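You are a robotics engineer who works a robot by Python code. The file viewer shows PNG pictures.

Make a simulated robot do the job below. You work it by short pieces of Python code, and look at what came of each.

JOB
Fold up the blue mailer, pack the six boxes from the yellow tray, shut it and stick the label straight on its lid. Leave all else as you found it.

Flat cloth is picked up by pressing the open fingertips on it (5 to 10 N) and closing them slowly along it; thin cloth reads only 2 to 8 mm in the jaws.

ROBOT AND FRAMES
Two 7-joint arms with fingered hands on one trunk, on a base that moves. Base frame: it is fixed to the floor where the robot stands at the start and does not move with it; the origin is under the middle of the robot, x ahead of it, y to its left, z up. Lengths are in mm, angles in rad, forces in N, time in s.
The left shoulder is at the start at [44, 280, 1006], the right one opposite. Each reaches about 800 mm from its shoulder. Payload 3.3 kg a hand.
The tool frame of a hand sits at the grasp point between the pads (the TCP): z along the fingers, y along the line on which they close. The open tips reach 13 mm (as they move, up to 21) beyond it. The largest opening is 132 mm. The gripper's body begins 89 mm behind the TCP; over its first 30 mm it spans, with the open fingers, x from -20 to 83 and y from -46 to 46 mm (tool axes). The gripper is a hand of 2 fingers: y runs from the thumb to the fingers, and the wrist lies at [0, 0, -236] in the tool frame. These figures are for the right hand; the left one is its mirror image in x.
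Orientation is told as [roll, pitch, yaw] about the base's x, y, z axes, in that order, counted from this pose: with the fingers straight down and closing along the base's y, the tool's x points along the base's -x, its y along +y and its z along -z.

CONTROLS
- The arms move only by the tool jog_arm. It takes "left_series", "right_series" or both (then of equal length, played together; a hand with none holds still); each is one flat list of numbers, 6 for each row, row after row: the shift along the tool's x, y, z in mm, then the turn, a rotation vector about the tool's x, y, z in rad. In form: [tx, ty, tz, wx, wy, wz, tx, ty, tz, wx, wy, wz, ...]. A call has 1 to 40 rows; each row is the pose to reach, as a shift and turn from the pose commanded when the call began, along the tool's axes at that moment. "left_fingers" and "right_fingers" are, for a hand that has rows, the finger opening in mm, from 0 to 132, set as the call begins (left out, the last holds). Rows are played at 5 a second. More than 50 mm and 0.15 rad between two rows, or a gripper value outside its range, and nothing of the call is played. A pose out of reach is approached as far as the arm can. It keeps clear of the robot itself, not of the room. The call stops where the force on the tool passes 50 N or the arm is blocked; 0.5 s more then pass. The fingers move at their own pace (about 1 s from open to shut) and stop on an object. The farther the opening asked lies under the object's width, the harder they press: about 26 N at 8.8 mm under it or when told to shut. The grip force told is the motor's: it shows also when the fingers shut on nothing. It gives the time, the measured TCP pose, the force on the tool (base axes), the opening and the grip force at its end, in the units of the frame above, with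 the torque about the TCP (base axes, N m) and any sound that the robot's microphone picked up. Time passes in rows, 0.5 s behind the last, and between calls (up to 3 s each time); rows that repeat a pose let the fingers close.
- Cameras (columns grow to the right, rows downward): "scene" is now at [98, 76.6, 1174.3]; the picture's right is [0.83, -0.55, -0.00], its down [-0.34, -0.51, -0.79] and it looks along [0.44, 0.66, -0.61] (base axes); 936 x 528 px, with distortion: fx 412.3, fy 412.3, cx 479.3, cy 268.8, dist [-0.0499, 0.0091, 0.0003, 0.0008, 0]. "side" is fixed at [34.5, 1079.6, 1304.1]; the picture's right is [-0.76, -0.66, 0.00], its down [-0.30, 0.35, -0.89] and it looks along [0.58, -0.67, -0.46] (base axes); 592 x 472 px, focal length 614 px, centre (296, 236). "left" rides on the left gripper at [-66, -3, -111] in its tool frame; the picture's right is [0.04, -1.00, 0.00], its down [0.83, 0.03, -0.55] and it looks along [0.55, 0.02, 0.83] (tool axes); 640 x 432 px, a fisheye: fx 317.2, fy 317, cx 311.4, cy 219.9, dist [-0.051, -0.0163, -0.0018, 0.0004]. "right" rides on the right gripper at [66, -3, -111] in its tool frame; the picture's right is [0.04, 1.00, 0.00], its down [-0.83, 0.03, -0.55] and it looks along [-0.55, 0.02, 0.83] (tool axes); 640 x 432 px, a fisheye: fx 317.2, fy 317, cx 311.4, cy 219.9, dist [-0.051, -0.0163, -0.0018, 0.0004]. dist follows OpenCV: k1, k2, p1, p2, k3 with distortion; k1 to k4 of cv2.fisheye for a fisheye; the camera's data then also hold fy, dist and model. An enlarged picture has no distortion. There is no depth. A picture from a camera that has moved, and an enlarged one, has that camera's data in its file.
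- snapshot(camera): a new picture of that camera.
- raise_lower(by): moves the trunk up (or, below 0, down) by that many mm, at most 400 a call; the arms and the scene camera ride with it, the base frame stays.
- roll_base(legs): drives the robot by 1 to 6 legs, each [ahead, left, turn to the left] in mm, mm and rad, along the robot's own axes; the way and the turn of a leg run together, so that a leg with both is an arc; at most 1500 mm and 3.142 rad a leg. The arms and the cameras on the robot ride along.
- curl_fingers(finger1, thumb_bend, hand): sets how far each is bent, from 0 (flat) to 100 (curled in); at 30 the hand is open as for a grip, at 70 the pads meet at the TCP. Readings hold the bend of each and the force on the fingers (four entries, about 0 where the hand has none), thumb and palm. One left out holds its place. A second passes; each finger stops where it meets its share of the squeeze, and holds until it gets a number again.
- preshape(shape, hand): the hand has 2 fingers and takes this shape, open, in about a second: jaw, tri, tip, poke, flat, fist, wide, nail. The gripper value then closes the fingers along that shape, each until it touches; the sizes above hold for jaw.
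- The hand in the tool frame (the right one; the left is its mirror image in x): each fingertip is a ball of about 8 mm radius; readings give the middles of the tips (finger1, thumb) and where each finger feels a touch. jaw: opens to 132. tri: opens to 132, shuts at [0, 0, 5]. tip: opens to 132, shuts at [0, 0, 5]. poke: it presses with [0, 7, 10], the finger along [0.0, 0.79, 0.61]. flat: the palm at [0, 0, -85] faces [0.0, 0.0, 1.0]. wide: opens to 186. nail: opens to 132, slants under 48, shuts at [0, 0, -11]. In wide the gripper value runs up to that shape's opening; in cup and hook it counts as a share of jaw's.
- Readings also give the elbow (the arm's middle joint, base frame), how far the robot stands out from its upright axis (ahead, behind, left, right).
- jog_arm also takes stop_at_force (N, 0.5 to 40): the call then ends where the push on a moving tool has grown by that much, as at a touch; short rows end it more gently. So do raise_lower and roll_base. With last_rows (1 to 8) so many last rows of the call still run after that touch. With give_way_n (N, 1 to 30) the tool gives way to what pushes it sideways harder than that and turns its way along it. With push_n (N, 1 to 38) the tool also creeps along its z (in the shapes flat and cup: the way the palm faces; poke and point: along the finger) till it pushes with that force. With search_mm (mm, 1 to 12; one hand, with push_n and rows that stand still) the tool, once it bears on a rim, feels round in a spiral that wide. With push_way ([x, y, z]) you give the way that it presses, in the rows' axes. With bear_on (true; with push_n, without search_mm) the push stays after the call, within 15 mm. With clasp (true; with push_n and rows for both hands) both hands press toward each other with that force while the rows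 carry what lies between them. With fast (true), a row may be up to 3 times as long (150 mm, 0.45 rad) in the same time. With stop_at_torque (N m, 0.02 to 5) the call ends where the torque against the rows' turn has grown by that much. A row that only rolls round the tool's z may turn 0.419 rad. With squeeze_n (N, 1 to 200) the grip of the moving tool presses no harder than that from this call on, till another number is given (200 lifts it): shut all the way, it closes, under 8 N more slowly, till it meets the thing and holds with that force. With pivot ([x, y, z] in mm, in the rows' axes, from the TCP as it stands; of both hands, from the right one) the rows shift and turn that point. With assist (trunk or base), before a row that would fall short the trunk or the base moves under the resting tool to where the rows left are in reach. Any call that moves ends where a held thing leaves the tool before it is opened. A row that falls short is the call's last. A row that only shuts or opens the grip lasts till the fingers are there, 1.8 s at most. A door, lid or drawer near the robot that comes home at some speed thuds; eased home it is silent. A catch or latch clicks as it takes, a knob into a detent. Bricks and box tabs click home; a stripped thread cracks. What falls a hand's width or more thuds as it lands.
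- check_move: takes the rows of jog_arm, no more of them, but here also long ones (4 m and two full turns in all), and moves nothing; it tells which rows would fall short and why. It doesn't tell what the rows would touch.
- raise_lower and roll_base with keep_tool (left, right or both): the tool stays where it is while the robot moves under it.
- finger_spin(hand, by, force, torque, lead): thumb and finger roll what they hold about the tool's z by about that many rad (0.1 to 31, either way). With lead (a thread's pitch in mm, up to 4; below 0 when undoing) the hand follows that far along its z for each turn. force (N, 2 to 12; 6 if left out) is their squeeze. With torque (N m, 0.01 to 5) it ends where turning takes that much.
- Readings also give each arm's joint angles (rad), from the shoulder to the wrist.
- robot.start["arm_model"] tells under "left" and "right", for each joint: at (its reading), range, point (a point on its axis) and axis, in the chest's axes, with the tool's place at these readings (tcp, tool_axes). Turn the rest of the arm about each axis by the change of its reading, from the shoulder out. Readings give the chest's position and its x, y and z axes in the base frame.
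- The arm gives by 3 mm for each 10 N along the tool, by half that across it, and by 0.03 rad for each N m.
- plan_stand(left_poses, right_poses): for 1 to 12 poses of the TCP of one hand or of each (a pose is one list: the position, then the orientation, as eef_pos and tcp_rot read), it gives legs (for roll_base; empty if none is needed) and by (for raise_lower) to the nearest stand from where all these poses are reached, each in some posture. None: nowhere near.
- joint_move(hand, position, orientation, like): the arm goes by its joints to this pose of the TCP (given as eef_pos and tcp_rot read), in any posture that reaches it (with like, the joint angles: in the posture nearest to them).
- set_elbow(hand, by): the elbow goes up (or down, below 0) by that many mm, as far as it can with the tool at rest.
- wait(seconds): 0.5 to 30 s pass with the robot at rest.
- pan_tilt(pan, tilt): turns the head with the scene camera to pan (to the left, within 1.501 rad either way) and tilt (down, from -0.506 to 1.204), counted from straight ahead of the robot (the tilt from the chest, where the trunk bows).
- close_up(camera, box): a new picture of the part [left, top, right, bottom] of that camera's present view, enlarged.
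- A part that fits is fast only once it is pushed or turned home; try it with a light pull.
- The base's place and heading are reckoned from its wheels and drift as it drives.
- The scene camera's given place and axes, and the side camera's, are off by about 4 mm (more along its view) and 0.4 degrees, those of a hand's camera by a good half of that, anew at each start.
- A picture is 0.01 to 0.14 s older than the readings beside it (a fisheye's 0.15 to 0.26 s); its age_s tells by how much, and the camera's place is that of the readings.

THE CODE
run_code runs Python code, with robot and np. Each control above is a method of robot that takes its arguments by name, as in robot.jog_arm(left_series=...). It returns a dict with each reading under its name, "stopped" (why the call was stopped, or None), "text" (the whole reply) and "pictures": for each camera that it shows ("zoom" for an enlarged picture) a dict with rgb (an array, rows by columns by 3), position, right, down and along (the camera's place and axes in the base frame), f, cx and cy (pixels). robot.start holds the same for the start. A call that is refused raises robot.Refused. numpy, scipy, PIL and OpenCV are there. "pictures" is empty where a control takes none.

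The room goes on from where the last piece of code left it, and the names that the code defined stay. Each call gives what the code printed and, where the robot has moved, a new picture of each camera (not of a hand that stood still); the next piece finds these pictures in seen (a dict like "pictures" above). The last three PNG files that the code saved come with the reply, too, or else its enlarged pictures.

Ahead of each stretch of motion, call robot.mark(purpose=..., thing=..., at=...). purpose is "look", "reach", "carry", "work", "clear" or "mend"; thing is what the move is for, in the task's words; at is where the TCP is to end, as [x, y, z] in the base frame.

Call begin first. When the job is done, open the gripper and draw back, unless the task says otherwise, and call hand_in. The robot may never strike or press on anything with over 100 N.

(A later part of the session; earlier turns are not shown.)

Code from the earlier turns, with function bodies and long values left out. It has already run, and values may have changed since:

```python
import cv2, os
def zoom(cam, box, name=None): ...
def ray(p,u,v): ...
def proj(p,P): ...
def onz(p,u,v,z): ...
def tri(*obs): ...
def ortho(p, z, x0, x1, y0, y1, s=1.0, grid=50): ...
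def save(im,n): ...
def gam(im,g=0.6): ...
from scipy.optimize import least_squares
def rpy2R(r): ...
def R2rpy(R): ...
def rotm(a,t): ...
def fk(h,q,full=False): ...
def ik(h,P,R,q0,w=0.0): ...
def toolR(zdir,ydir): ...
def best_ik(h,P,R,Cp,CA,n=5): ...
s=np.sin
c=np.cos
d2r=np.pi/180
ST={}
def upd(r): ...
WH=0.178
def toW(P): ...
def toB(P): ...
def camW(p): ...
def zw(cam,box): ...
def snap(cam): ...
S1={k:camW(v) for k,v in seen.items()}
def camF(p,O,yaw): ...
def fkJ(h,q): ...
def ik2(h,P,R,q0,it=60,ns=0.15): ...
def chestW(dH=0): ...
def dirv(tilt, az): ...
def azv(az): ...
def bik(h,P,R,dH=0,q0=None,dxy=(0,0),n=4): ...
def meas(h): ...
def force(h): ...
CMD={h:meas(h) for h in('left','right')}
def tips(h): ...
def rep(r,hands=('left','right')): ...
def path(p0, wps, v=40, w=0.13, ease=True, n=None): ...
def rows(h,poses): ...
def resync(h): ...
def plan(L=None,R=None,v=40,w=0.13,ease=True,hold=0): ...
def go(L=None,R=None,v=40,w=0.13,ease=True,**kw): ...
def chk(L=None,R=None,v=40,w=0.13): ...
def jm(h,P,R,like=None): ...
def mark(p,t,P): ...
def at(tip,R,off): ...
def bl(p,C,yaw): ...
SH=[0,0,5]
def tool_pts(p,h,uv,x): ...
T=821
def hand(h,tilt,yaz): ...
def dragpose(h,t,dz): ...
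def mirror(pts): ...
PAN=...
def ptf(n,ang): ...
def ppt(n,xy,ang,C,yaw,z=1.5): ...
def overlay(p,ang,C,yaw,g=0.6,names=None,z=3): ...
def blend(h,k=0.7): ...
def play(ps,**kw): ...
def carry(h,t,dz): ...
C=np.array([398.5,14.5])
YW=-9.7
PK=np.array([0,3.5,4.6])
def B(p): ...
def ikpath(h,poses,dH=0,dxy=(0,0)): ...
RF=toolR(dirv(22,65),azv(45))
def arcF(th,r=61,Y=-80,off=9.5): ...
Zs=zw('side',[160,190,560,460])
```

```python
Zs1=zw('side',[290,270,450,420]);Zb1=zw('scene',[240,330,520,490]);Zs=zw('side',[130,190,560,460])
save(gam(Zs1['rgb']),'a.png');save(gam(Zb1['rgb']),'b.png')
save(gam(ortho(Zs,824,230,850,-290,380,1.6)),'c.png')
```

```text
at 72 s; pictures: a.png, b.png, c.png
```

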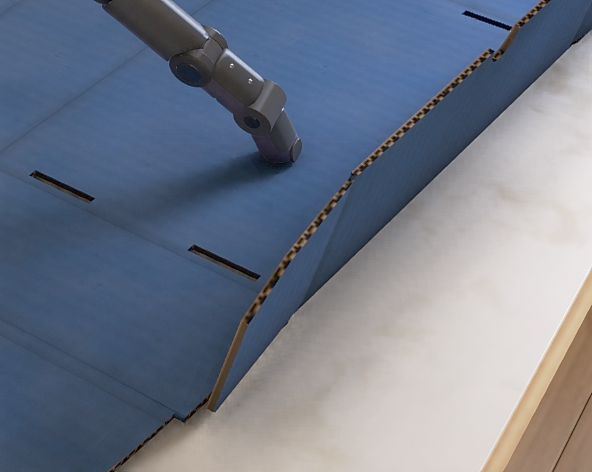

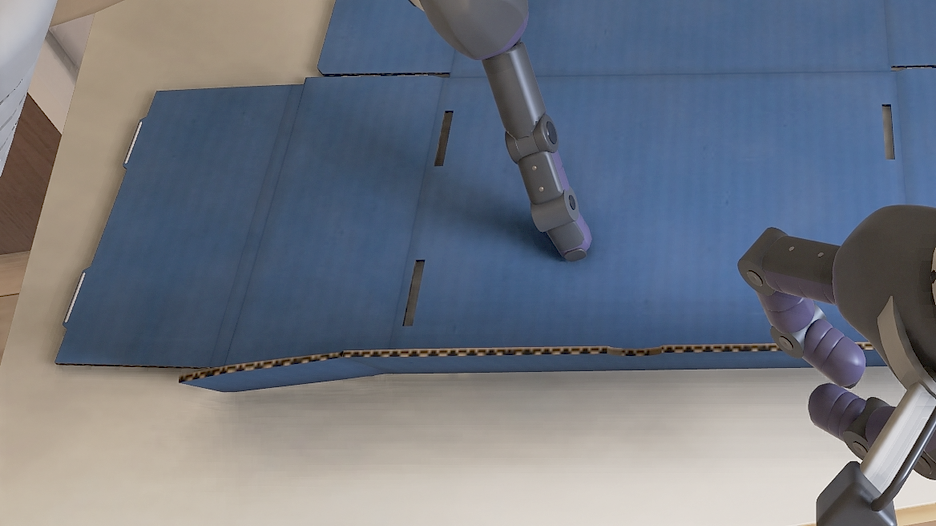

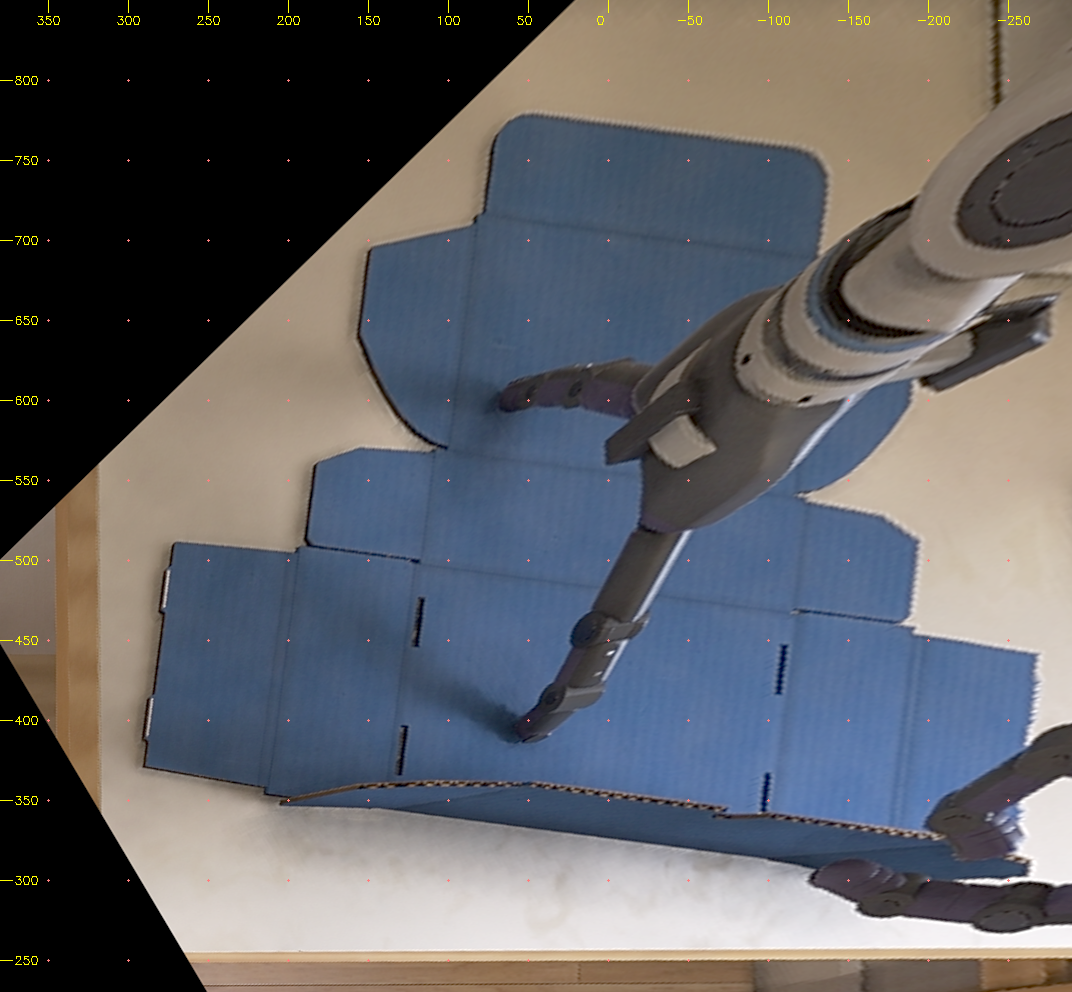

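```python
Lc=snap('left');Rc=snap('right')
save(gam(ortho(Lc,824,330,730,-150,250,2.2,grid=20)),'a.png')
save(gam(ortho(Rc,824,300,700,-250,200,2.0,grid=20)),'b.png')
Zb=zw('scene',[230,225,640,470]);save(gam(ortho(Zb,824,230,850,-290,380,1.6)),'c.png')
```

```text
at 72 s; pictures: a.png, b.png, c.png
```

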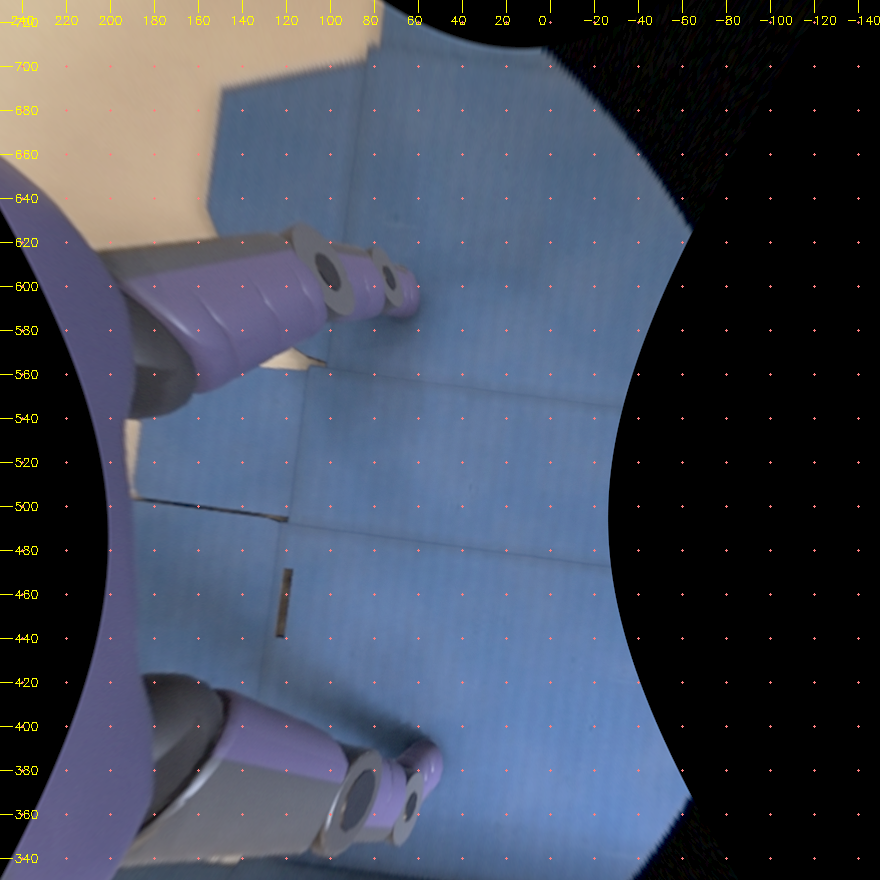

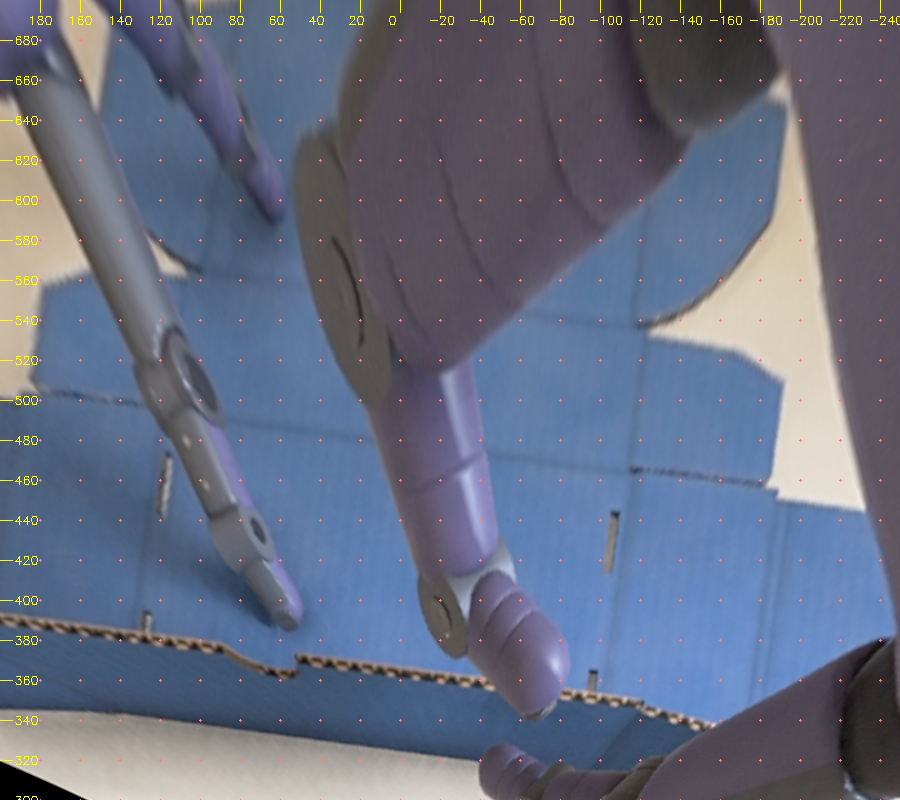

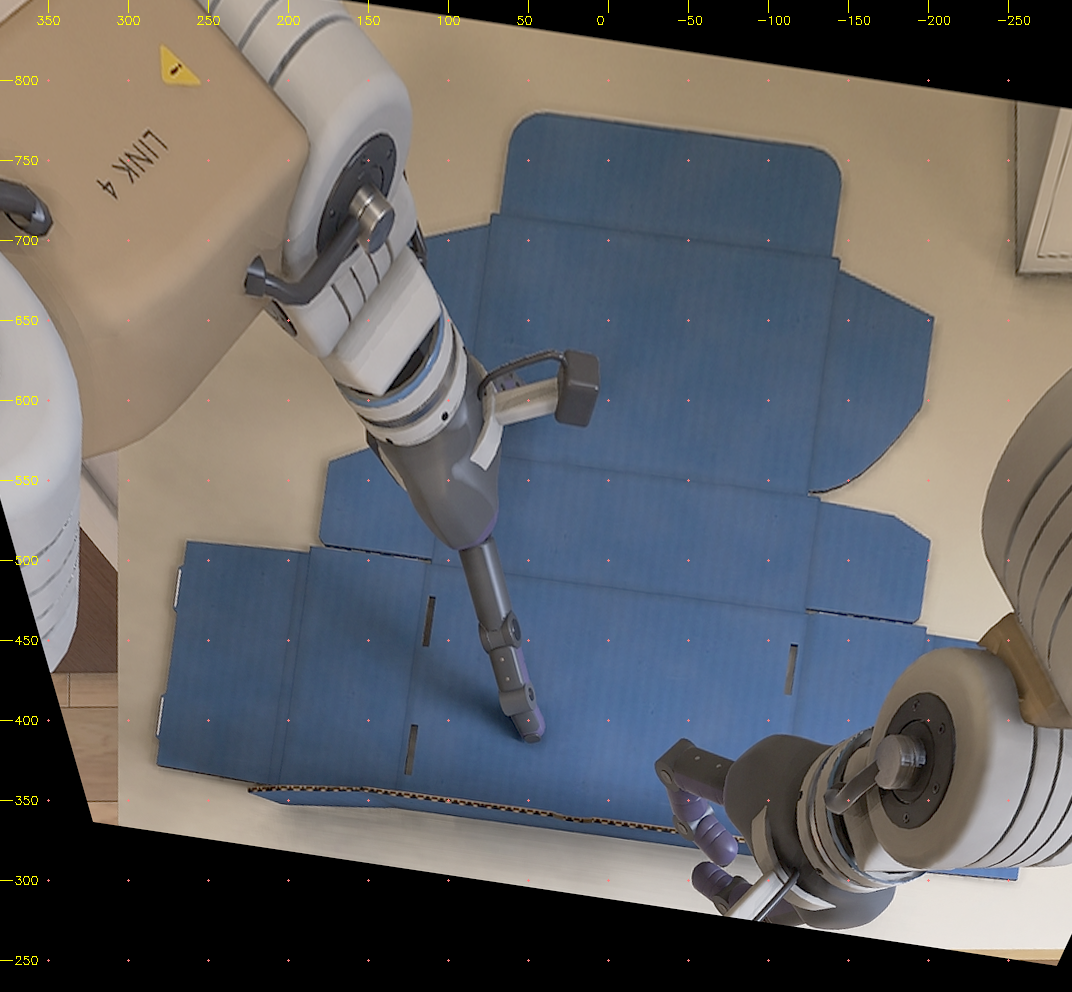

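```python
COR={'scene':np.array([-3.5,8,0]),'side':np.array([-3,1,1.]),'left':np.zeros(3),'right':np.zeros(3)}
def cor(p,cam): p=dict(p);p['position']=p['position']+COR[cam];return p
def zw(cam,box): return cor(camW(zoom(cam,box)),cam)
def snap(cam): return cor(camW(robot.snapshot(camera=cam)['pictures'][cam]),cam)
def fit(obs,ang,free,pose=True):
    global C,YW
    def unpack(x):
        a=dict(ang);a.update({n:x[3+i] for i,n in enumerate(free)})
        return a,(x[:2] if pose else C),(x[2] if pose else YW)
    def f(x):
        a,Cc,y=unpack(x);o=[]
        for p,n,xy,uv in obs:
            P=ppt(n,xy[:2],a,Cc,y,xy[2] if len(xy)>2 else 1.5);oo,d=ray(p,*uv);e=(P-oo)-d*((P-oo)@d);o+=list(e)
        return np.r_[o,(x-x0)*0.01]
    x0=np.r_[C,YW,[ang.get(n,0) for n in free]]
    s_=least_squares(f,x0);a,Cc,y=unpack(s_.x)
    print('C',Cc,'yaw %.1f'%y,{n:round(a[n],1) for n in free},'res',np.linalg.norm(s_.fun[:3*len(obs)].reshape(-1,3),axis=1))
    C,YW=np.array(Cc),y
    return a
C=np.array([403.3,11.6]);YW=-7.3
a_=cor(Zb1,'scene');b_=cor(Zs1,'side')
ANG=fit([(a_,'inL',(-70.5,271.5,3),(56,362)),(a_,'inL',(70.5,271.5,3),(156,91)),(a_,'base',(40.5,114.3,3),(444,138)),(a_,'base',(-40.5,114.3,3),(414,293)),(a_,'base',(40.5,-114.3,3),(888,132)),(a_,'front',(-149.5,117.5),(343,354)),(a_,'front',(-149.5,11),(609,350)),(a_,'fearL',(-132,189.5),(180,379)),
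(b_,'base',(40.5,114.3,3),(62,187)),(b_,'base',(-40.5,114.3,3),(224,262)),(b_,'front',(-149.5,117.5),(354,174)),(b_,'fearL',(-132,189.5),(245,321)),(b_,'front',(-149.5,11),(491,51))],{'front':80,'fearL':-10},['front','fearL'])
```

```text
C [402.6  11.9] yaw -7.6 {'front': np.float64(75.5), 'fearL': np.float64(-5.3)} res [0.7 0.2 0.1 0.4 0.7 1.1 0.7 0.4 0.4 1.1 1.2 0.9 0.4]
at 72 s; pictures: none, as the robot has not moved
```

```python
def Bv(v): return rotm([0,0,1],YW*d2r)@np.array(v,float)
yw=rotm([0,0,1],-5*d2r)
RLp=toolR(yw@(np.array([0.25,0,-0.968])*c(28*d2r)+np.array([0,-1,0])*s(28*d2r)),yw@[0.968,0,0.25])
pp=ppt('front',(-127,60),ANG,C,YW);print(pp)
ikpath('left',[(np.array([480,70,915.]),hand('left',22,-2)),at(pp+[-10,15,55],RLp,SH),at(pp,RLp,SH),at(pp+[-45,0,-10],RLp,SH)])
RW=toolR(dirv(35,60),azv(60))
ikpath('right',[(np.array([330,-130,935.]),RF),(np.array([450,-220,900.]),RW)])
Rc=snap('right')
for z in(821,950,1100): print(z,onz(camW(S1['right']) if 0 else S1['right'],300,10,z))
```

```text
[321.8  83.3 870.9]
   [480.  70. 915.] [1.51, 0.15, -1.77, 0.97, -1.07, 0.33, 2.42] e 0.0 m 0.39 elb [ 313.  292. 1242.] wr [ 483.  158. 1134.]
   [311. 101. 930.] [1.36, 0.74, -1.66, 2.26, -0.92, -0.39, 2.75] e 0.0 m 0.25 elb [ 250.  450. 1214.] wr [ 269.  216. 1132.]
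   [321.  86. 875.] [1.16, 0.67, -1.63, 2.08, -0.83, -0.46, 2.53] e 0.0 m 0.44 elb [ 244.  435. 1165.] wr [ 279.  201. 1077.]
   [276.  86. 865.] [1.06, 0.7, -1.63, 2.2, -0.82, -0.61, 2.54] e 0.0 m 0.31 elb [ 229.  442. 1145.] wr [ 234.  201. 1067.]
   [ 330. -130.  935.] [1.64, 0.6, -1.88, 2.19, -0.96, -0.27, 2.31] e 0.0 m 0.32 elb [ 278. -427. 1271.] wr [ 293. -210. 1154.]
   [ 450. -220.  900.] [1.38, 0.9, -1.76, 1.72, -0.66, -0.01, 1.27] e 0.0 m 0.80 elb [ 219. -496. 1218.] wr [ 382. -337. 1094.]
821 [158.1  13.2 821. ]
950 [170.6  18.4 950. ]
1100 [ 185.1   24.5 1100. ]
at 72 s; pictures: none, as the robot has not moved
```

```python
resync('left')
mark('reach','front wall of the mailer',pp)
P,R=CMD['right'];PL,RL_=CMD['left']
go(L=[(PL+[-3,3,45],RL_),(np.array([465,72,925.]),hand('left',22,-2)),at(pp+[-8,16,62],RLp,SH)],
   R=[(P+[-6,-6,35],R),(np.array([330,-150,945.]),RF),(np.array([410,-235,925.]),RW)],v=25,lf=50,quiet=True)
r=go(L=[at(pp+[-3,8,25],RLp,SH),at(pp,RLp,SH)],v=15)
```

```text
t 77.6 stopped: None
  l P [319.4  86.9 874.2] dcmd [-1.5  1.2 -1. ] 0.006 F [ 0.7 -0.2  0.6] M [-0.0, -0.01, 0.0] w 49.0 g 0.0 ff [0.0, 0.1, 0.1, 0.0, 0.1, 0.1] tips [[352.4, 80.6, 877.9], [287.3, 86.9, 861.9]] q [1.1, 0.67, -1.54, 2.09, -0.9, -0.48, 2.52]
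  r P [ 412.  -237.1  922.9] dcmd [ 0.7 -1.  -0.5] 0.001 F [-0.3 -0.9  0.6] M [0.04, 0.0, -0.03] w 0.0 g 0.1 ff [0.0, 0.0, 0.0, 0.0, 0.0, 0.0] tips [[407.4, -246.2, 956.4], [413.4, -234.3, 918.5]] q [1.3, 1.07, -1.58, 1.94, -0.77, -0.08, 1.28]
  > left joints allow a turn about the tool's z of: [5.76, -0.524]
at 78 s; pictures: scene, right, left, side
```

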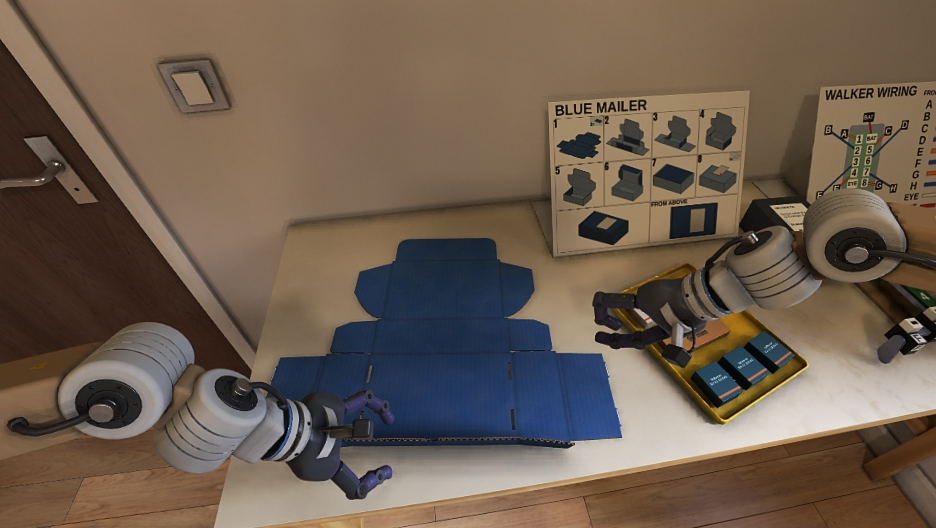

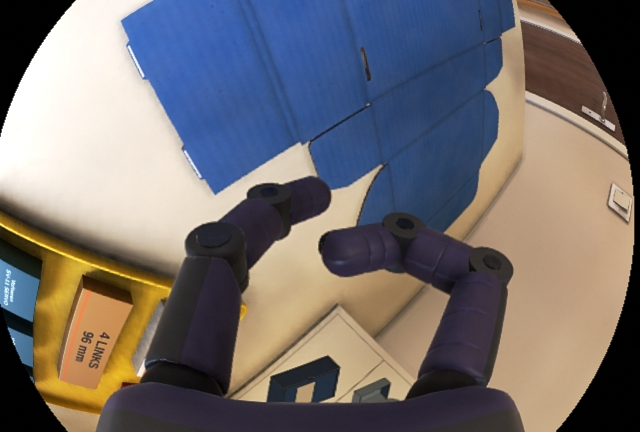

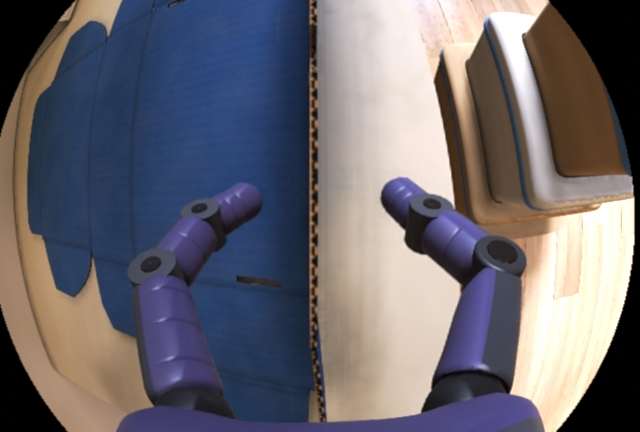

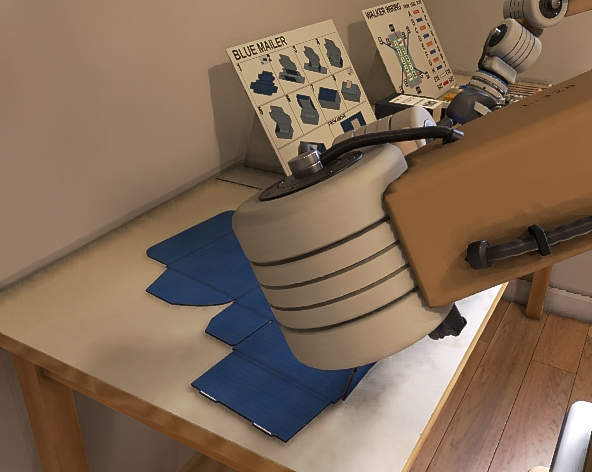

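```python
mark('reach','front wall of the mailer',pp)
r=play({'left':[(CMD['left'][0]+[1.5,0,0],CMD['left'][1])]},lf=0,squeeze_n=16)
mark('carry','blue mailer',pp+[-102,0,0])
def roll(legs,**kw):
    r=upd(robot.roll_base(legs=legs,**kw))
    for h in CMD: resync(h)
    rep(r);print('robot W',toW([*ST['robot x, y, heading'][:2],0]),ST['robot x, y, heading'][2]-WH);return r
r=roll([[-60,0,0]])
P,R=CMD['left']
r=go(L=[(np.array([P[0]-(P[0]-220),P[1],P[2]]),rotm([0,0,1],4*d2r)@R)],v=12)
Zb=zw('scene',[200,225,660,500]);save(overlay(Zb,ANG,np.array([305,12]),0,names=['base','front','inL','inR','lid']),'a.png')
```

```text
t 78.2 stopped: None
  l P [321.   87.1 872.7] dcmd [-0.4  0.6 -1.8] 0.003 F [-0.1 -1.1 -0.2] M [0.02, 0.03, 0.0] w 33.4 g 0.0 ff [0.1, 0.0, 0.1, 0.1, 0.1, 0.1] tips [[346.5, 82.8, 874.8], [297.4, 86.4, 862.9]] q [1.1, 0.68, -1.54, 2.08, -0.9, -0.48, 2.52]
  r P [ 412.  -237.1  922.8] dcmd [ 0.   0.  -0.1] 0.000 F [0.  0.1 0. ] M [-0.01, 0.02, 0.0] w 0.0 g 0.0 ff [0.0, 0.1, 0.0, 0.0, 0.0, 0.0] tips [[407.4, -246.2, 956.3], [413.4, -234.3, 918.4]] q [1.3, 1.07, -1.58, 1.94, -0.77, -0.08, 1.28]
  > left joints allow a turn about the tool's z of: [5.76, -0.524]
t 82.5 stopped: None
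  l P [263.4  87.6 874.1] dcmd [-0.2  0.1  0. ] 0.000 F [-1.5  0.5 -0.1] M [0.02, -0.0, 0.02] w 0.1 g 16.1 ff [14.2, 0.1, 0.0, 0.0, 14.3, 0.0] tips [[271.2, 84.5, 872.2], [258.1, 86.7, 869.1]] q [1.1, 0.68, -1.54, 2.08, -0.9, -0.48, 2.52]
  r P [ 353.6 -233.8  922.3] dcmd [0. 0. 0.] 0.000 F [-0.6  0.6  0. ] M [-0.01, 0.02, -0.01] w 0.0 g 0.0 ff [0.0, 0.0, 0.1, 0.0, 0.0, 0.0] tips [[349.0, -242.9, 955.8], [355.0, -231.0, 917.9]] q [1.3, 1.07, -1.58, 1.94, -0.77, -0.07, 1.28]
  > left_touch: [[-0.6, 3.0, 5.2], [0.2, -0.5, 3.9]]
robot W [-56.  -1.   0.] 0.0020000000000000018
t 83.9 stopped: None
  l P [220.1  88.4 874.2] dcmd [0.1 1.  0.1] 0.004 F [ 0.6 -0.4  1.1] M [-0.01, 0.02, -0.01] w 0.1 g 16.1 ff [14.2, 0.0, 0.0, 0.0, 14.0, 0.1] tips [[228.2, 85.9, 872.3], [214.9, 87.2, 869.2]] q [1.04, 0.68, -1.57, 2.26, -0.92, -0.67, 2.68]
  r P [ 353.3 -233.7  922.4] dcmd [-0.3  0.1  0.1] 0.003 F [-0.9  1.1  0.8] M [-0.03, 0.01, 0.02] w 0.0 g 0.0 ff [0.0, 0.0, 0.1, 0.0, 0.0, 0.0] tips [[348.6, -242.9, 955.9], [354.7, -231.0, 918.0]] q [1.3, 1.07, -1.58, 1.94, -0.77, -0.07, 1.28]
  > left_touch: [[0.3, 2.8, 4.8], [0.2, 0.2, 4.1]]
  > left joints allow a turn about the tool's z of: [5.76, -0.349]
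at 84 s; pictures: scene, right, left, side, a.png
```

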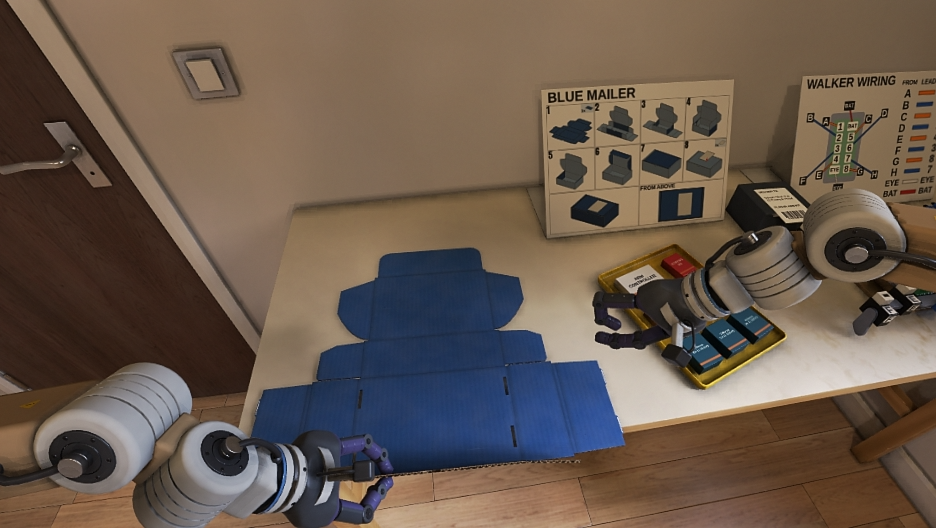

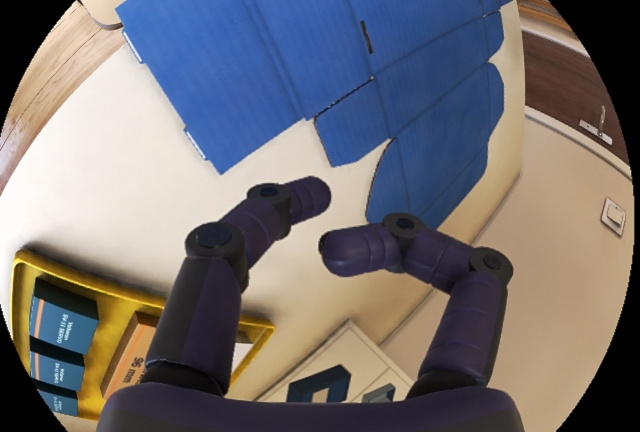

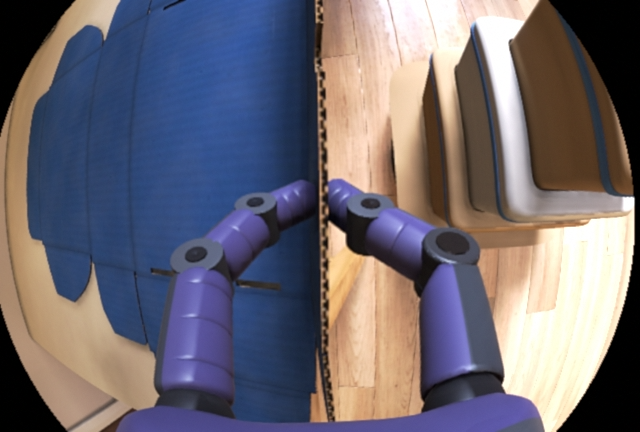

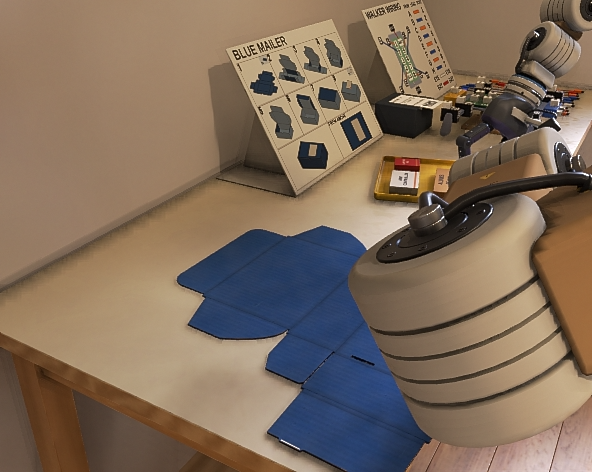

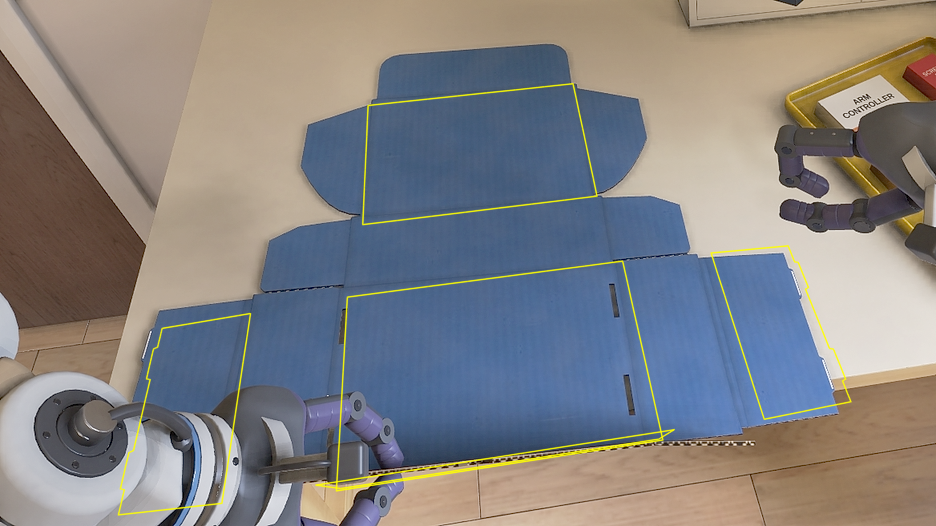

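```python
C=np.array([310.,18]);YW=-2
ANG=fit([(Zb,'inL',(70.5,271.5,3),(160,311)),(Zb,'inR',(70.5,-271.5,3),(784,253)),(Zb,'inR',(-70.5,-271.5,3),(837,413)),(Zb,'base',(40.5,-114.3,3),(614,300)),(Zb,'base',(-40.5,-114.3,3),(630,394)),(Zb,'dustL',(271,173.5,3),(309,125)),(Zb,'dustR',(271,-173.5,3),(638,98)),(Zb,'outL',(78,194,3),(254,294))],ANG,[])
print(onz(Zb,936,367,821),onz(Zb,850,374,821),onz(Zb,115,368,821),onz(Zb,213,0,821))
print(B([-72,215,0]),B([-70,265,0]),B([-72,-215,0]))
```

```text
C [309.7  21.1] yaw -2.5 {} res [1.1 0.4 1.2 0.9 0.7 2.2 0.2 0. ]
[ 251.5 -340.1  821. ] [ 256.1 -269.2  821. ] [347.  314.6 821. ] [811.8 315.5 821. ]
[247.2 239.1 821. ] [251.4 288.9 821. ] [ 228.4 -190.5  821. ]
at 84 s; pictures: none, as the robot has not moved
```

```python
P,R=CMD['left']
mark('work','blue mailer',P+[-24,0,-12])
r=go(L=[(P+[-13,0,0],rotm([0,0,1],2*d2r)@R),(P+[-19,0,-6],rotm([0,0,1],2*d2r)@R),(P+[-24,0,-12],rotm([0,0,1],2*d2r)@R)],v=5)
Zb=zw('scene',[200,215,660,510]);save(gam(Zb['rgb']),'a.png')
Zs=zw('side',[140,150,460,420]);save(gam(Zs['rgb']),'b.png')
```

```text
t 85.8 stopped: None
  l P [196.6  88.9 861.9] dcmd [ 0.6  1.4 -0.2] 0.005 F [0.9 1.5 3.1] M [0.01, -0.12, -0.03] w 0.1 g 16.3 ff [18.4, 0.0, 0.0, 0.0, 16.3, 0.0] tips [[204.9, 86.3, 859.7], [193.0, 86.6, 856.5]] q [0.96, 0.68, -1.6, 2.3, -0.89, -0.79, 2.68]
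  r P [ 353.4 -233.6  922.4] dcmd [-0.   0.3  0.2] 0.002 F [-1.  -0.1 -0.2] M [0.01, -0.0, 0.02] w 0.0 g 0.0 ff [0.0, 0.0, 0.1, 0.1, 0.0, 0.1] tips [[348.8, -242.7, 955.9], [354.8, -230.8, 918.0]] q [1.3, 1.07, -1.58, 1.94, -0.77, -0.07, 1.28]
  > left_touch: [[0.3, 3.2, 6.5], [-0.3, -0.8, 2.6]]
  > left joints allow a turn about the tool's z of: [5.76, -0.349]
at 86 s; pictures: scene, left, side, a.png, b.png
```

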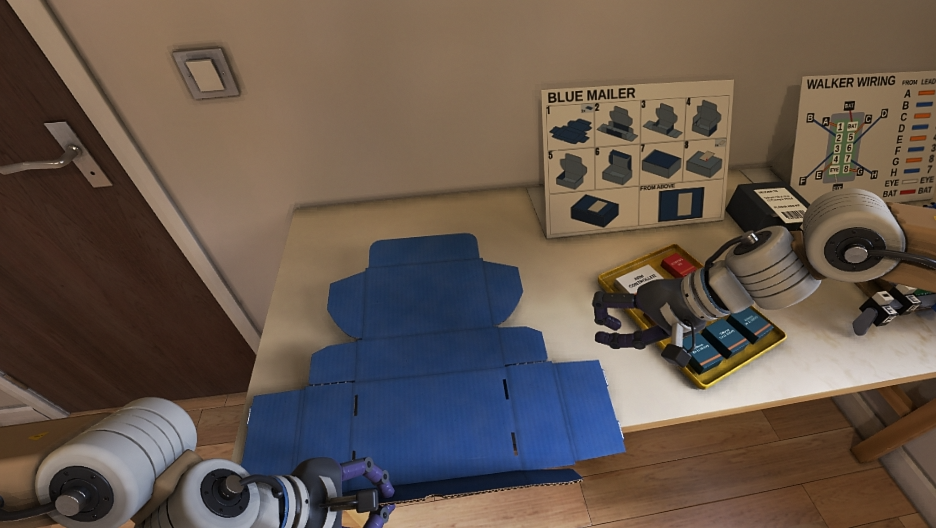

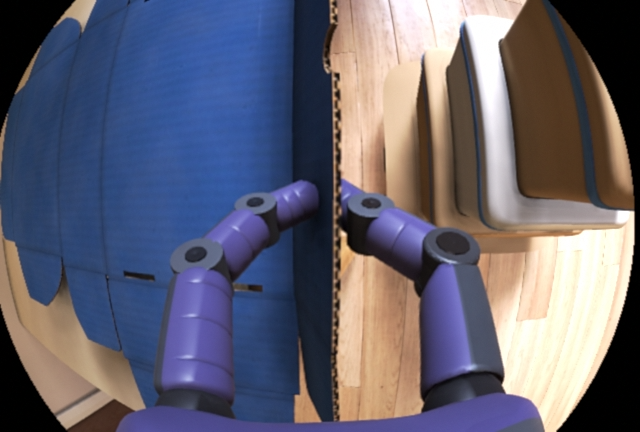

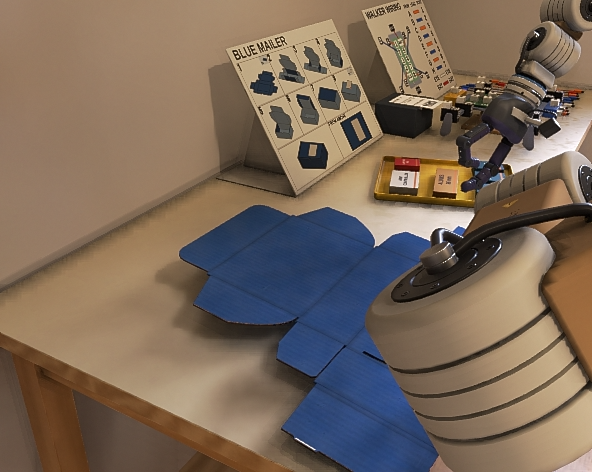

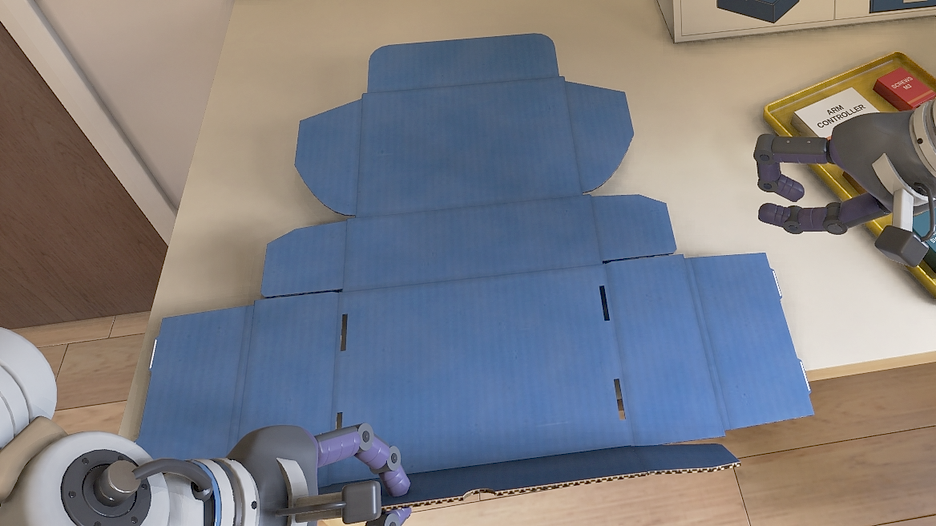

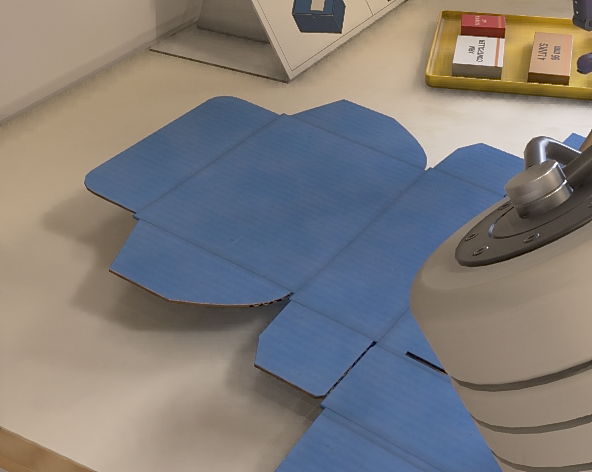

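```python
for n_,a,b in [('dustR corner',(625,91),(344,100)),('dustL corner',(301,121),(111,270)),('notchR',(588,194),(430,168)),('notchL',(352,218),(291,294)),('earR',(666,203),(484,144)),('earL',(268,242),(257,364)),('BL',(339,292),(375,342)),('lid corner R',(563,77),(284,114))]:
    print(n_,tri((Zb,*a),(Zs,*b)))
```

```text
dustR corner (array([ 560.5, -156.7,  865.9]), [1.0, 1.0])
dustL corner (array([567. , 189. , 866.6]), [0.5, 0.5])
notchR (array([440.9, -94.9, 852.7]), [0.4, 0.4])
notchL (array([447.2, 132.9, 853.3]), [0.9, 0.9])
earR (array([ 420.1, -168.6,  849.9]), [1.3, 1.3])
earL (array([430.1, 208.9, 851.6]), [1.3, 1.3])
BL (array([374.7, 142. , 845.2]), [0.8, 0.8])
lid corner R (array([589.1, -92.4, 869.9]), [0.2, 0.2])
at 86 s; pictures: none, as the robot has not moved
```

```python
from matplotlib.path import Path as MPath
FING={'open':[(35,-95),(61,-51),(69,-21),(74.5,5)],'wide':[(35,-95),(67,-56),(86,-33),(102.5,-13)],'shut':[(35,-95),(36,-44),(18,-19),(5,4.4)],
'pokeT':[(35,-95),(29,-44),(17,-12),(-3.5,4.6)],'pokeF':[(35,-95),(52,-47),(35,-21),(10.3,-30.2)],'half':[(35,-95),(53,-47),(49,-17),(33,5)]}
def spheres(h,f1,th):
    S=[];sx=1 if h=='right' else -1
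    for nm,pts,sg in(('f1',FING[f1] if isinstance(f1,str) else f1,1),('th',FING[th] if isinstance(th,str) else th,-1)):
        for i,r_ in enumerate((11,9.5,8)):
            for t in np.linspace(0,1,5):
                p=np.array(pts[i])*(1-t)+np.array(pts[i+1])*t;S.append((nm+str(i),0,sg*p[0],p[1],r_))
    for y in(-28,-14,0,14,28):
        for z in(-107,-122): S.append(('body',0,y,z,21))
    for z in(-145,-165,-185): S.append(('flange',0,0,z,42))
    for z in(-215,-240): S.append(('wrist',0,0,z,52))
    S+=[('cam',sx*68,-3,-112,19),('cam',sx*45,0,-122,10),('cam',sx*55,0,-145,8),('pcb',-sx*32,0,-125,16)]
    return [s_[0] for s_ in S],np.array([s_[1:] for s_ in S],float)
def pdist(n,ang,X,Cc=None,y=None):
    Cc=C if Cc is None else Cc;y=YW if y is None else y
    R,t=ptf(n,ang);q=((X-np.array([Cc[0],Cc[1],T]))@rotm([0,0,1],y*d2r)-t)@R
    o=np.array(PAN[n][3],float);ins=MPath(o).contains_points(q[:,:2]);d=np.full(len(X),1e9)
    for i in range(len(o)):
        a,b=o[i-1],o[i];u=np.clip(((q[:,:2]-a)@(b-a))/((b-a)@(b-a)),0,1);d=np.minimum(d,np.linalg.norm(q[:,:2]-a-u[:,None]*(b-a),axis=1))
    d[ins]=0;return np.hypot(d,q[:,2]-1.5)-1.4,np.sign(q[:,2]-1.5)
def clear(h,pose,fg,ang,lim=8,names=None):
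    nm,S=spheres(h,*fg);X=pose[0]+S[:,:3]@pose[1].T;out={}
    for n in names or PAN:
        d,sg=pdist(n,ang,X);d=d-S[:,3]
        for i in np.where(d<lim)[0]:
            k=nm[i]+'/'+n
            if k not in out or d[i]<out[k][0]: out[k]=(round(float(d[i])),'in' if sg[i]>0 else 'out')
    dz=np.where(X[:,0]>257-S[:,3],X[:,2]-S[:,3]-T,99)
    if dz.min()<lim: out[nm[dz.argmin()]+'/table']=round(float(dz.min()))
    return out
C=np.array([296,23.]);YW=-1.6
def arcB(th,r,Y,off=9.5):
    return B([77+r*c(th*d2r)+off*s(th*d2r),Y,1.5+r*s(th*d2r)-off*c(th*d2r)])
def Rb(tilt,az,roll=0):
    R=toolR(dirv(tilt,az),azv(az-90));return R@rotm([0,0,1],-roll*d2r)
TO=np.array([0,-74.5,5])
for dH,dx in((0,0),(-90,0),(-60,40)):
  print(dH,dx);q=[1.2,0.6,-1.5,1.2,-0.6,0,2.4]
  for th,r_,Y,tl,az,ro in[(13,95,-128,60,62,5),(30,95,-128,60,65,5),(60,95,-125,58,75,5),(90,95,-122,55,85,5),(110,70,-100,52,88,5),(143,58,-90,50,88,5)]:
    po=at(arcB(th,r_,Y),Rb(tl,az,ro),TO);b=bik('right',*po,dH=dH,dxy=(dx,0),q0=q);q=b[1]
    print(th,np.round(q,2).tolist(),'e %.0f m %.2f'%(b[2],b[3]),clear('right',po,('open','open'),{'front':75,'back':th},4) if dH==0 else '')
```

```text
Traceback (most recent call last):
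  File "code43", line 2, in <module>
    from matplotlib.path import Path as MPath
ModuleNotFoundError: No module named 'matplotlib'
at 86 s; pictures: none, as the robot has not moved
```

```python
FING={'open':[(35,-95),(61,-51),(69,-21),(74.5,5)],'wide':[(35,-95),(67,-56),(86,-33),(102.5,-13)],'shut':[(35,-95),(36,-44),(18,-19),(5,4.4)],
'pokeT':[(35,-95),(29,-44),(17,-12),(-3.5,4.6)],'pokeF':[(35,-95),(52,-47),(35,-21),(10.3,-30.2)],'half':[(35,-95),(53,-47),(49,-17),(33,5)]}
def spheres(h,f1,th):
    S=[];sx=1 if h=='right' else -1
    for nm,pts,sg in(('f1',FING[f1] if isinstance(f1,str) else f1,1),('th',FING[th] if isinstance(th,str) else th,-1)):
        for i,r_ in enumerate((11,9.5,8)):
            for t in np.linspace(0,1,5):
                p=np.array(pts[i])*(1-t)+np.array(pts[i+1])*t;S.append((nm+'_'+str(i),0,sg*p[0],p[1],r_))
    for y in(-28,-14,0,14,28):
        for z in(-107,-122): S.append(('body',0,y,z,21))
    for z in(-145,-165,-185): S.append(('flange',0,0,z,42))
    for z in(-215,-240): S.append(('wrist',0,0,z,52))
    S+=[('cam',sx*68,-3,-112,19),('cam',sx*45,0,-122,10),('cam',sx*55,0,-145,8),('pcb',-sx*32,0,-125,16)]
    return [s_[0] for s_ in S],np.array([s_[1:] for s_ in S],float)
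def pdist(n,ang,X):
    R,t=ptf(n,ang);q=((X-np.array([C[0],C[1],T]))@rotm([0,0,1],YW*d2r)-t)@R
    o=np.array(PAN[n][3],np.float32)
    d=np.array([max(0,-cv2.pointPolygonTest(o,(float(a),float(b)),True)) for a,b in q[:,:2]])
    return np.hypot(d,q[:,2]-1.5)-1.4,np.sign(q[:,2]-1.5)
def clear(h,pose,fg,ang,lim=8,names=None):
    nm,S=spheres(h,*fg);X=pose[0]+S[:,:3]@pose[1].T;out={}
    for n in names or PAN:
        d,sg=pdist(n,ang,X);d=d-S[:,3]
        for i in np.where(d<lim)[0]:
            k=nm[i]+'/'+n
            if k not in out or d[i]<out[k][0]: out[k]=(round(float(d[i])),'i' if sg[i]>0 else 'o')
    dz=np.where(X[:,0]>257-S[:,3],X[:,2]-S[:,3]-T,99)
    if dz.min()<lim: out[nm[dz.argmin()]+'/table']=round(float(dz.min()))
    return out
C=np.array([296,23.]);YW=-1.6
def arcB(th,r,Y,off=9.5):
    return B([77+r*c(th*d2r)+off*s(th*d2r),Y,1.5+r*s(th*d2r)-off*c(th*d2r)])
def Rb(tilt,az,roll=0):
    R=toolR(dirv(tilt,az),azv(az-90));return R@rotm([0,0,1],-roll*d2r)
TO=np.array([0,-74.5,5])
print(Rb(60,62,5)[:,1].round(2).tolist())
for dH,dx in((0,0),(-90,0),(-60,40)):
  print(dH,dx);q=[1.2,0.6,-1.5,1.2,-0.6,0,2.4]
  for th,r_,Y,tl,az,ro in[(13,95,-128,60,62,5),(30,95,-128,60,65,5),(60,95,-125,58,75,5),(90,95,-122,55,85,5),(110,70,-100,52,88,5),(143,58,-90,50,88,5)]:
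    po=at(arcB(th,r_,Y),Rb(tl,az,ro),TO);b=bik('right',*po,dH=dH,dxy=(dx,0),q0=q);q=b[1]
    print(th,np.round(q,2).tolist(),'e %.0f m %.2f'%(b[2],b[3]),clear('right',po,('open','open'),{'front':75,'back':th},4) if dH==0 else '')
```

```text
[0.9, -0.43, 0.08]
0 0
13 [1.04, 0.26, -1.64, 0.39, -0.22, 0.76, 2.44] e 0 m 0.36 {'th_1/dustR': (-3, 'i'), 'th_2/dustR': (-7, 'i')}
30 [1.09, 0.36, -1.53, 0.59, -0.4, 0.68, 2.32] e 0 m 0.55 {'th_1/dustR': (-6, 'i'), 'th_2/dustR': (-9, 'i')}
60 [1.2, 0.42, -1.57, 0.75, -0.57, 0.7, 2.26] e 0 m 0.71 {'th_0/dustR': (-4, 'i'), 'th_1/dustR': (-10, 'i'), 'th_2/dustR': (-7, 'o')}
90 [1.28, 0.47, -1.61, 0.94, -0.68, 0.67, 2.21] e 0 m 0.78 {'th_1/dustR': (3, 'o'), 'th_2/dustR': (0, 'o')}
110 [1.24, 0.43, -1.62, 0.99, -0.69, 0.58, 2.2] e 0 m 0.77 {'th_2/back': (0, 'o'), 'th_2/lid': (0, 'o'), 'th_2/dustR': (4, 'o')}
143 [1.17, 0.45, -1.58, 1.11, -0.69, 0.45, 2.2] e 0 m 0.78 {'th_2/back': (0, 'o')}
-90 0
13 [1.11, 0.53, -1.28, 0.94, -0.6, 0.4, 2.32] e 0 m 0.69 
30 [1.15, 0.55, -1.26, 0.99, -0.69, 0.41, 2.3] e 0 m 0.70 
60 [1.31, 0.55, -1.39, 1.03, -0.79, 0.54, 2.32] e 0 m 0.68 
90 [1.42, 0.57, -1.51, 1.16, -0.82, 0.61, 2.34] e 0 m 0.65 
110 [1.4, 0.53, -1.54, 1.23, -0.8, 0.53, 2.36] e 0 m 0.65 
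143 [1.32, 0.55, -1.52, 1.36, -0.79, 0.39, 2.38] e 0 m 0.62 
-60 40
13 [0.97, 0.63, -1.25, 1.16, -0.52, 0.31, 2.32] e 0 m 0.68 
30 [1.0, 0.65, -1.19, 1.21, -0.63, 0.3, 2.3] e 0 m 0.70 
60 [1.15, 0.66, -1.28, 1.27, -0.76, 0.4, 2.32] e 0 m 0.69 
90 [1.27, 0.68, -1.41, 1.39, -0.81, 0.46, 2.34] e 0 m 0.66 
110 [1.26, 0.63, -1.46, 1.44, -0.78, 0.38, 2.35] e 0 m 0.65 
143 [1.19, 0.63, -1.46, 1.53, -0.76, 0.26, 2.37] e 0 m 0.63
at 86 s; pictures: none, as the robot has not moved
```

```python
RB0=Rb(64,60,5)
t0=np.array([457,-92,832.5])
ax=RB0@np.array([0,-0.37,0.93]);ax[2]=0;ax/=np.linalg.norm(ax);print(ax)
mark('reach','back wall of the mailer',at(t0,RB0,TO)[0])
r=upd(robot.preshape(shape='jaw',hand='right'));resync('right');print(ST['right_fingertips'])
wp=[at(t0-ax*125+[0,0,45],RB0,TO),at(t0-ax*70+[0,0,3],RB0,TO)+(18,),at(t0,RB0,TO)+(14,)]
ps=plan(R=wp,v=30)
for p in ps['right'][::2]: print(np.round(p[0]),clear('right',p,('open','open'),{'front':75,'back':17},6))
print(robot.check_move(right_series=rows('right',ps['right']))['text'])
```

```text
[0.1 1.  0. ]
[[-0.2, 72.5, 6.4], [0.0, -72.8, 4.8]]
[ 361. -235.  922.] {}
[ 396. -243.  921.] {}
[ 431. -249.  917.] {}
[ 460. -252.  912.] {}
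[ 483. -254.  905.] {}
[ 499. -255.  896.] {}
[ 508. -255.  886.] {}
[ 511. -235.  863.] {}
[ 513. -201.  844.] {}
[ 516. -173.  842.] {'th_2/table': 5}
[ 519. -146.  841.] {'th_1/bearR': (4, 'o'), 'th_2/bearR': (5, 'o'), 'th_1/dustR': (2, 'o'), 'th_2/dustR': (0, 'o'), 'th_2/table': 4}
[ 520. -131.  841.] {'th_2/lid': (5, 'o'), 'th_1/bearR': (4, 'i'), 'th_2/bearR': (6, 'o'), 'th_1/dustR': (-8, 'o'), 'th_2/dustR': (-6, 'o'), 'th_2/table': 4}
every row is in reach
right fingertips at the last pose, as now bent (base frame): [[637.0, 335.0, 845.0], [498.0, 377.0, 834.0]]
at 87 s; pictures: scene, right, side
```

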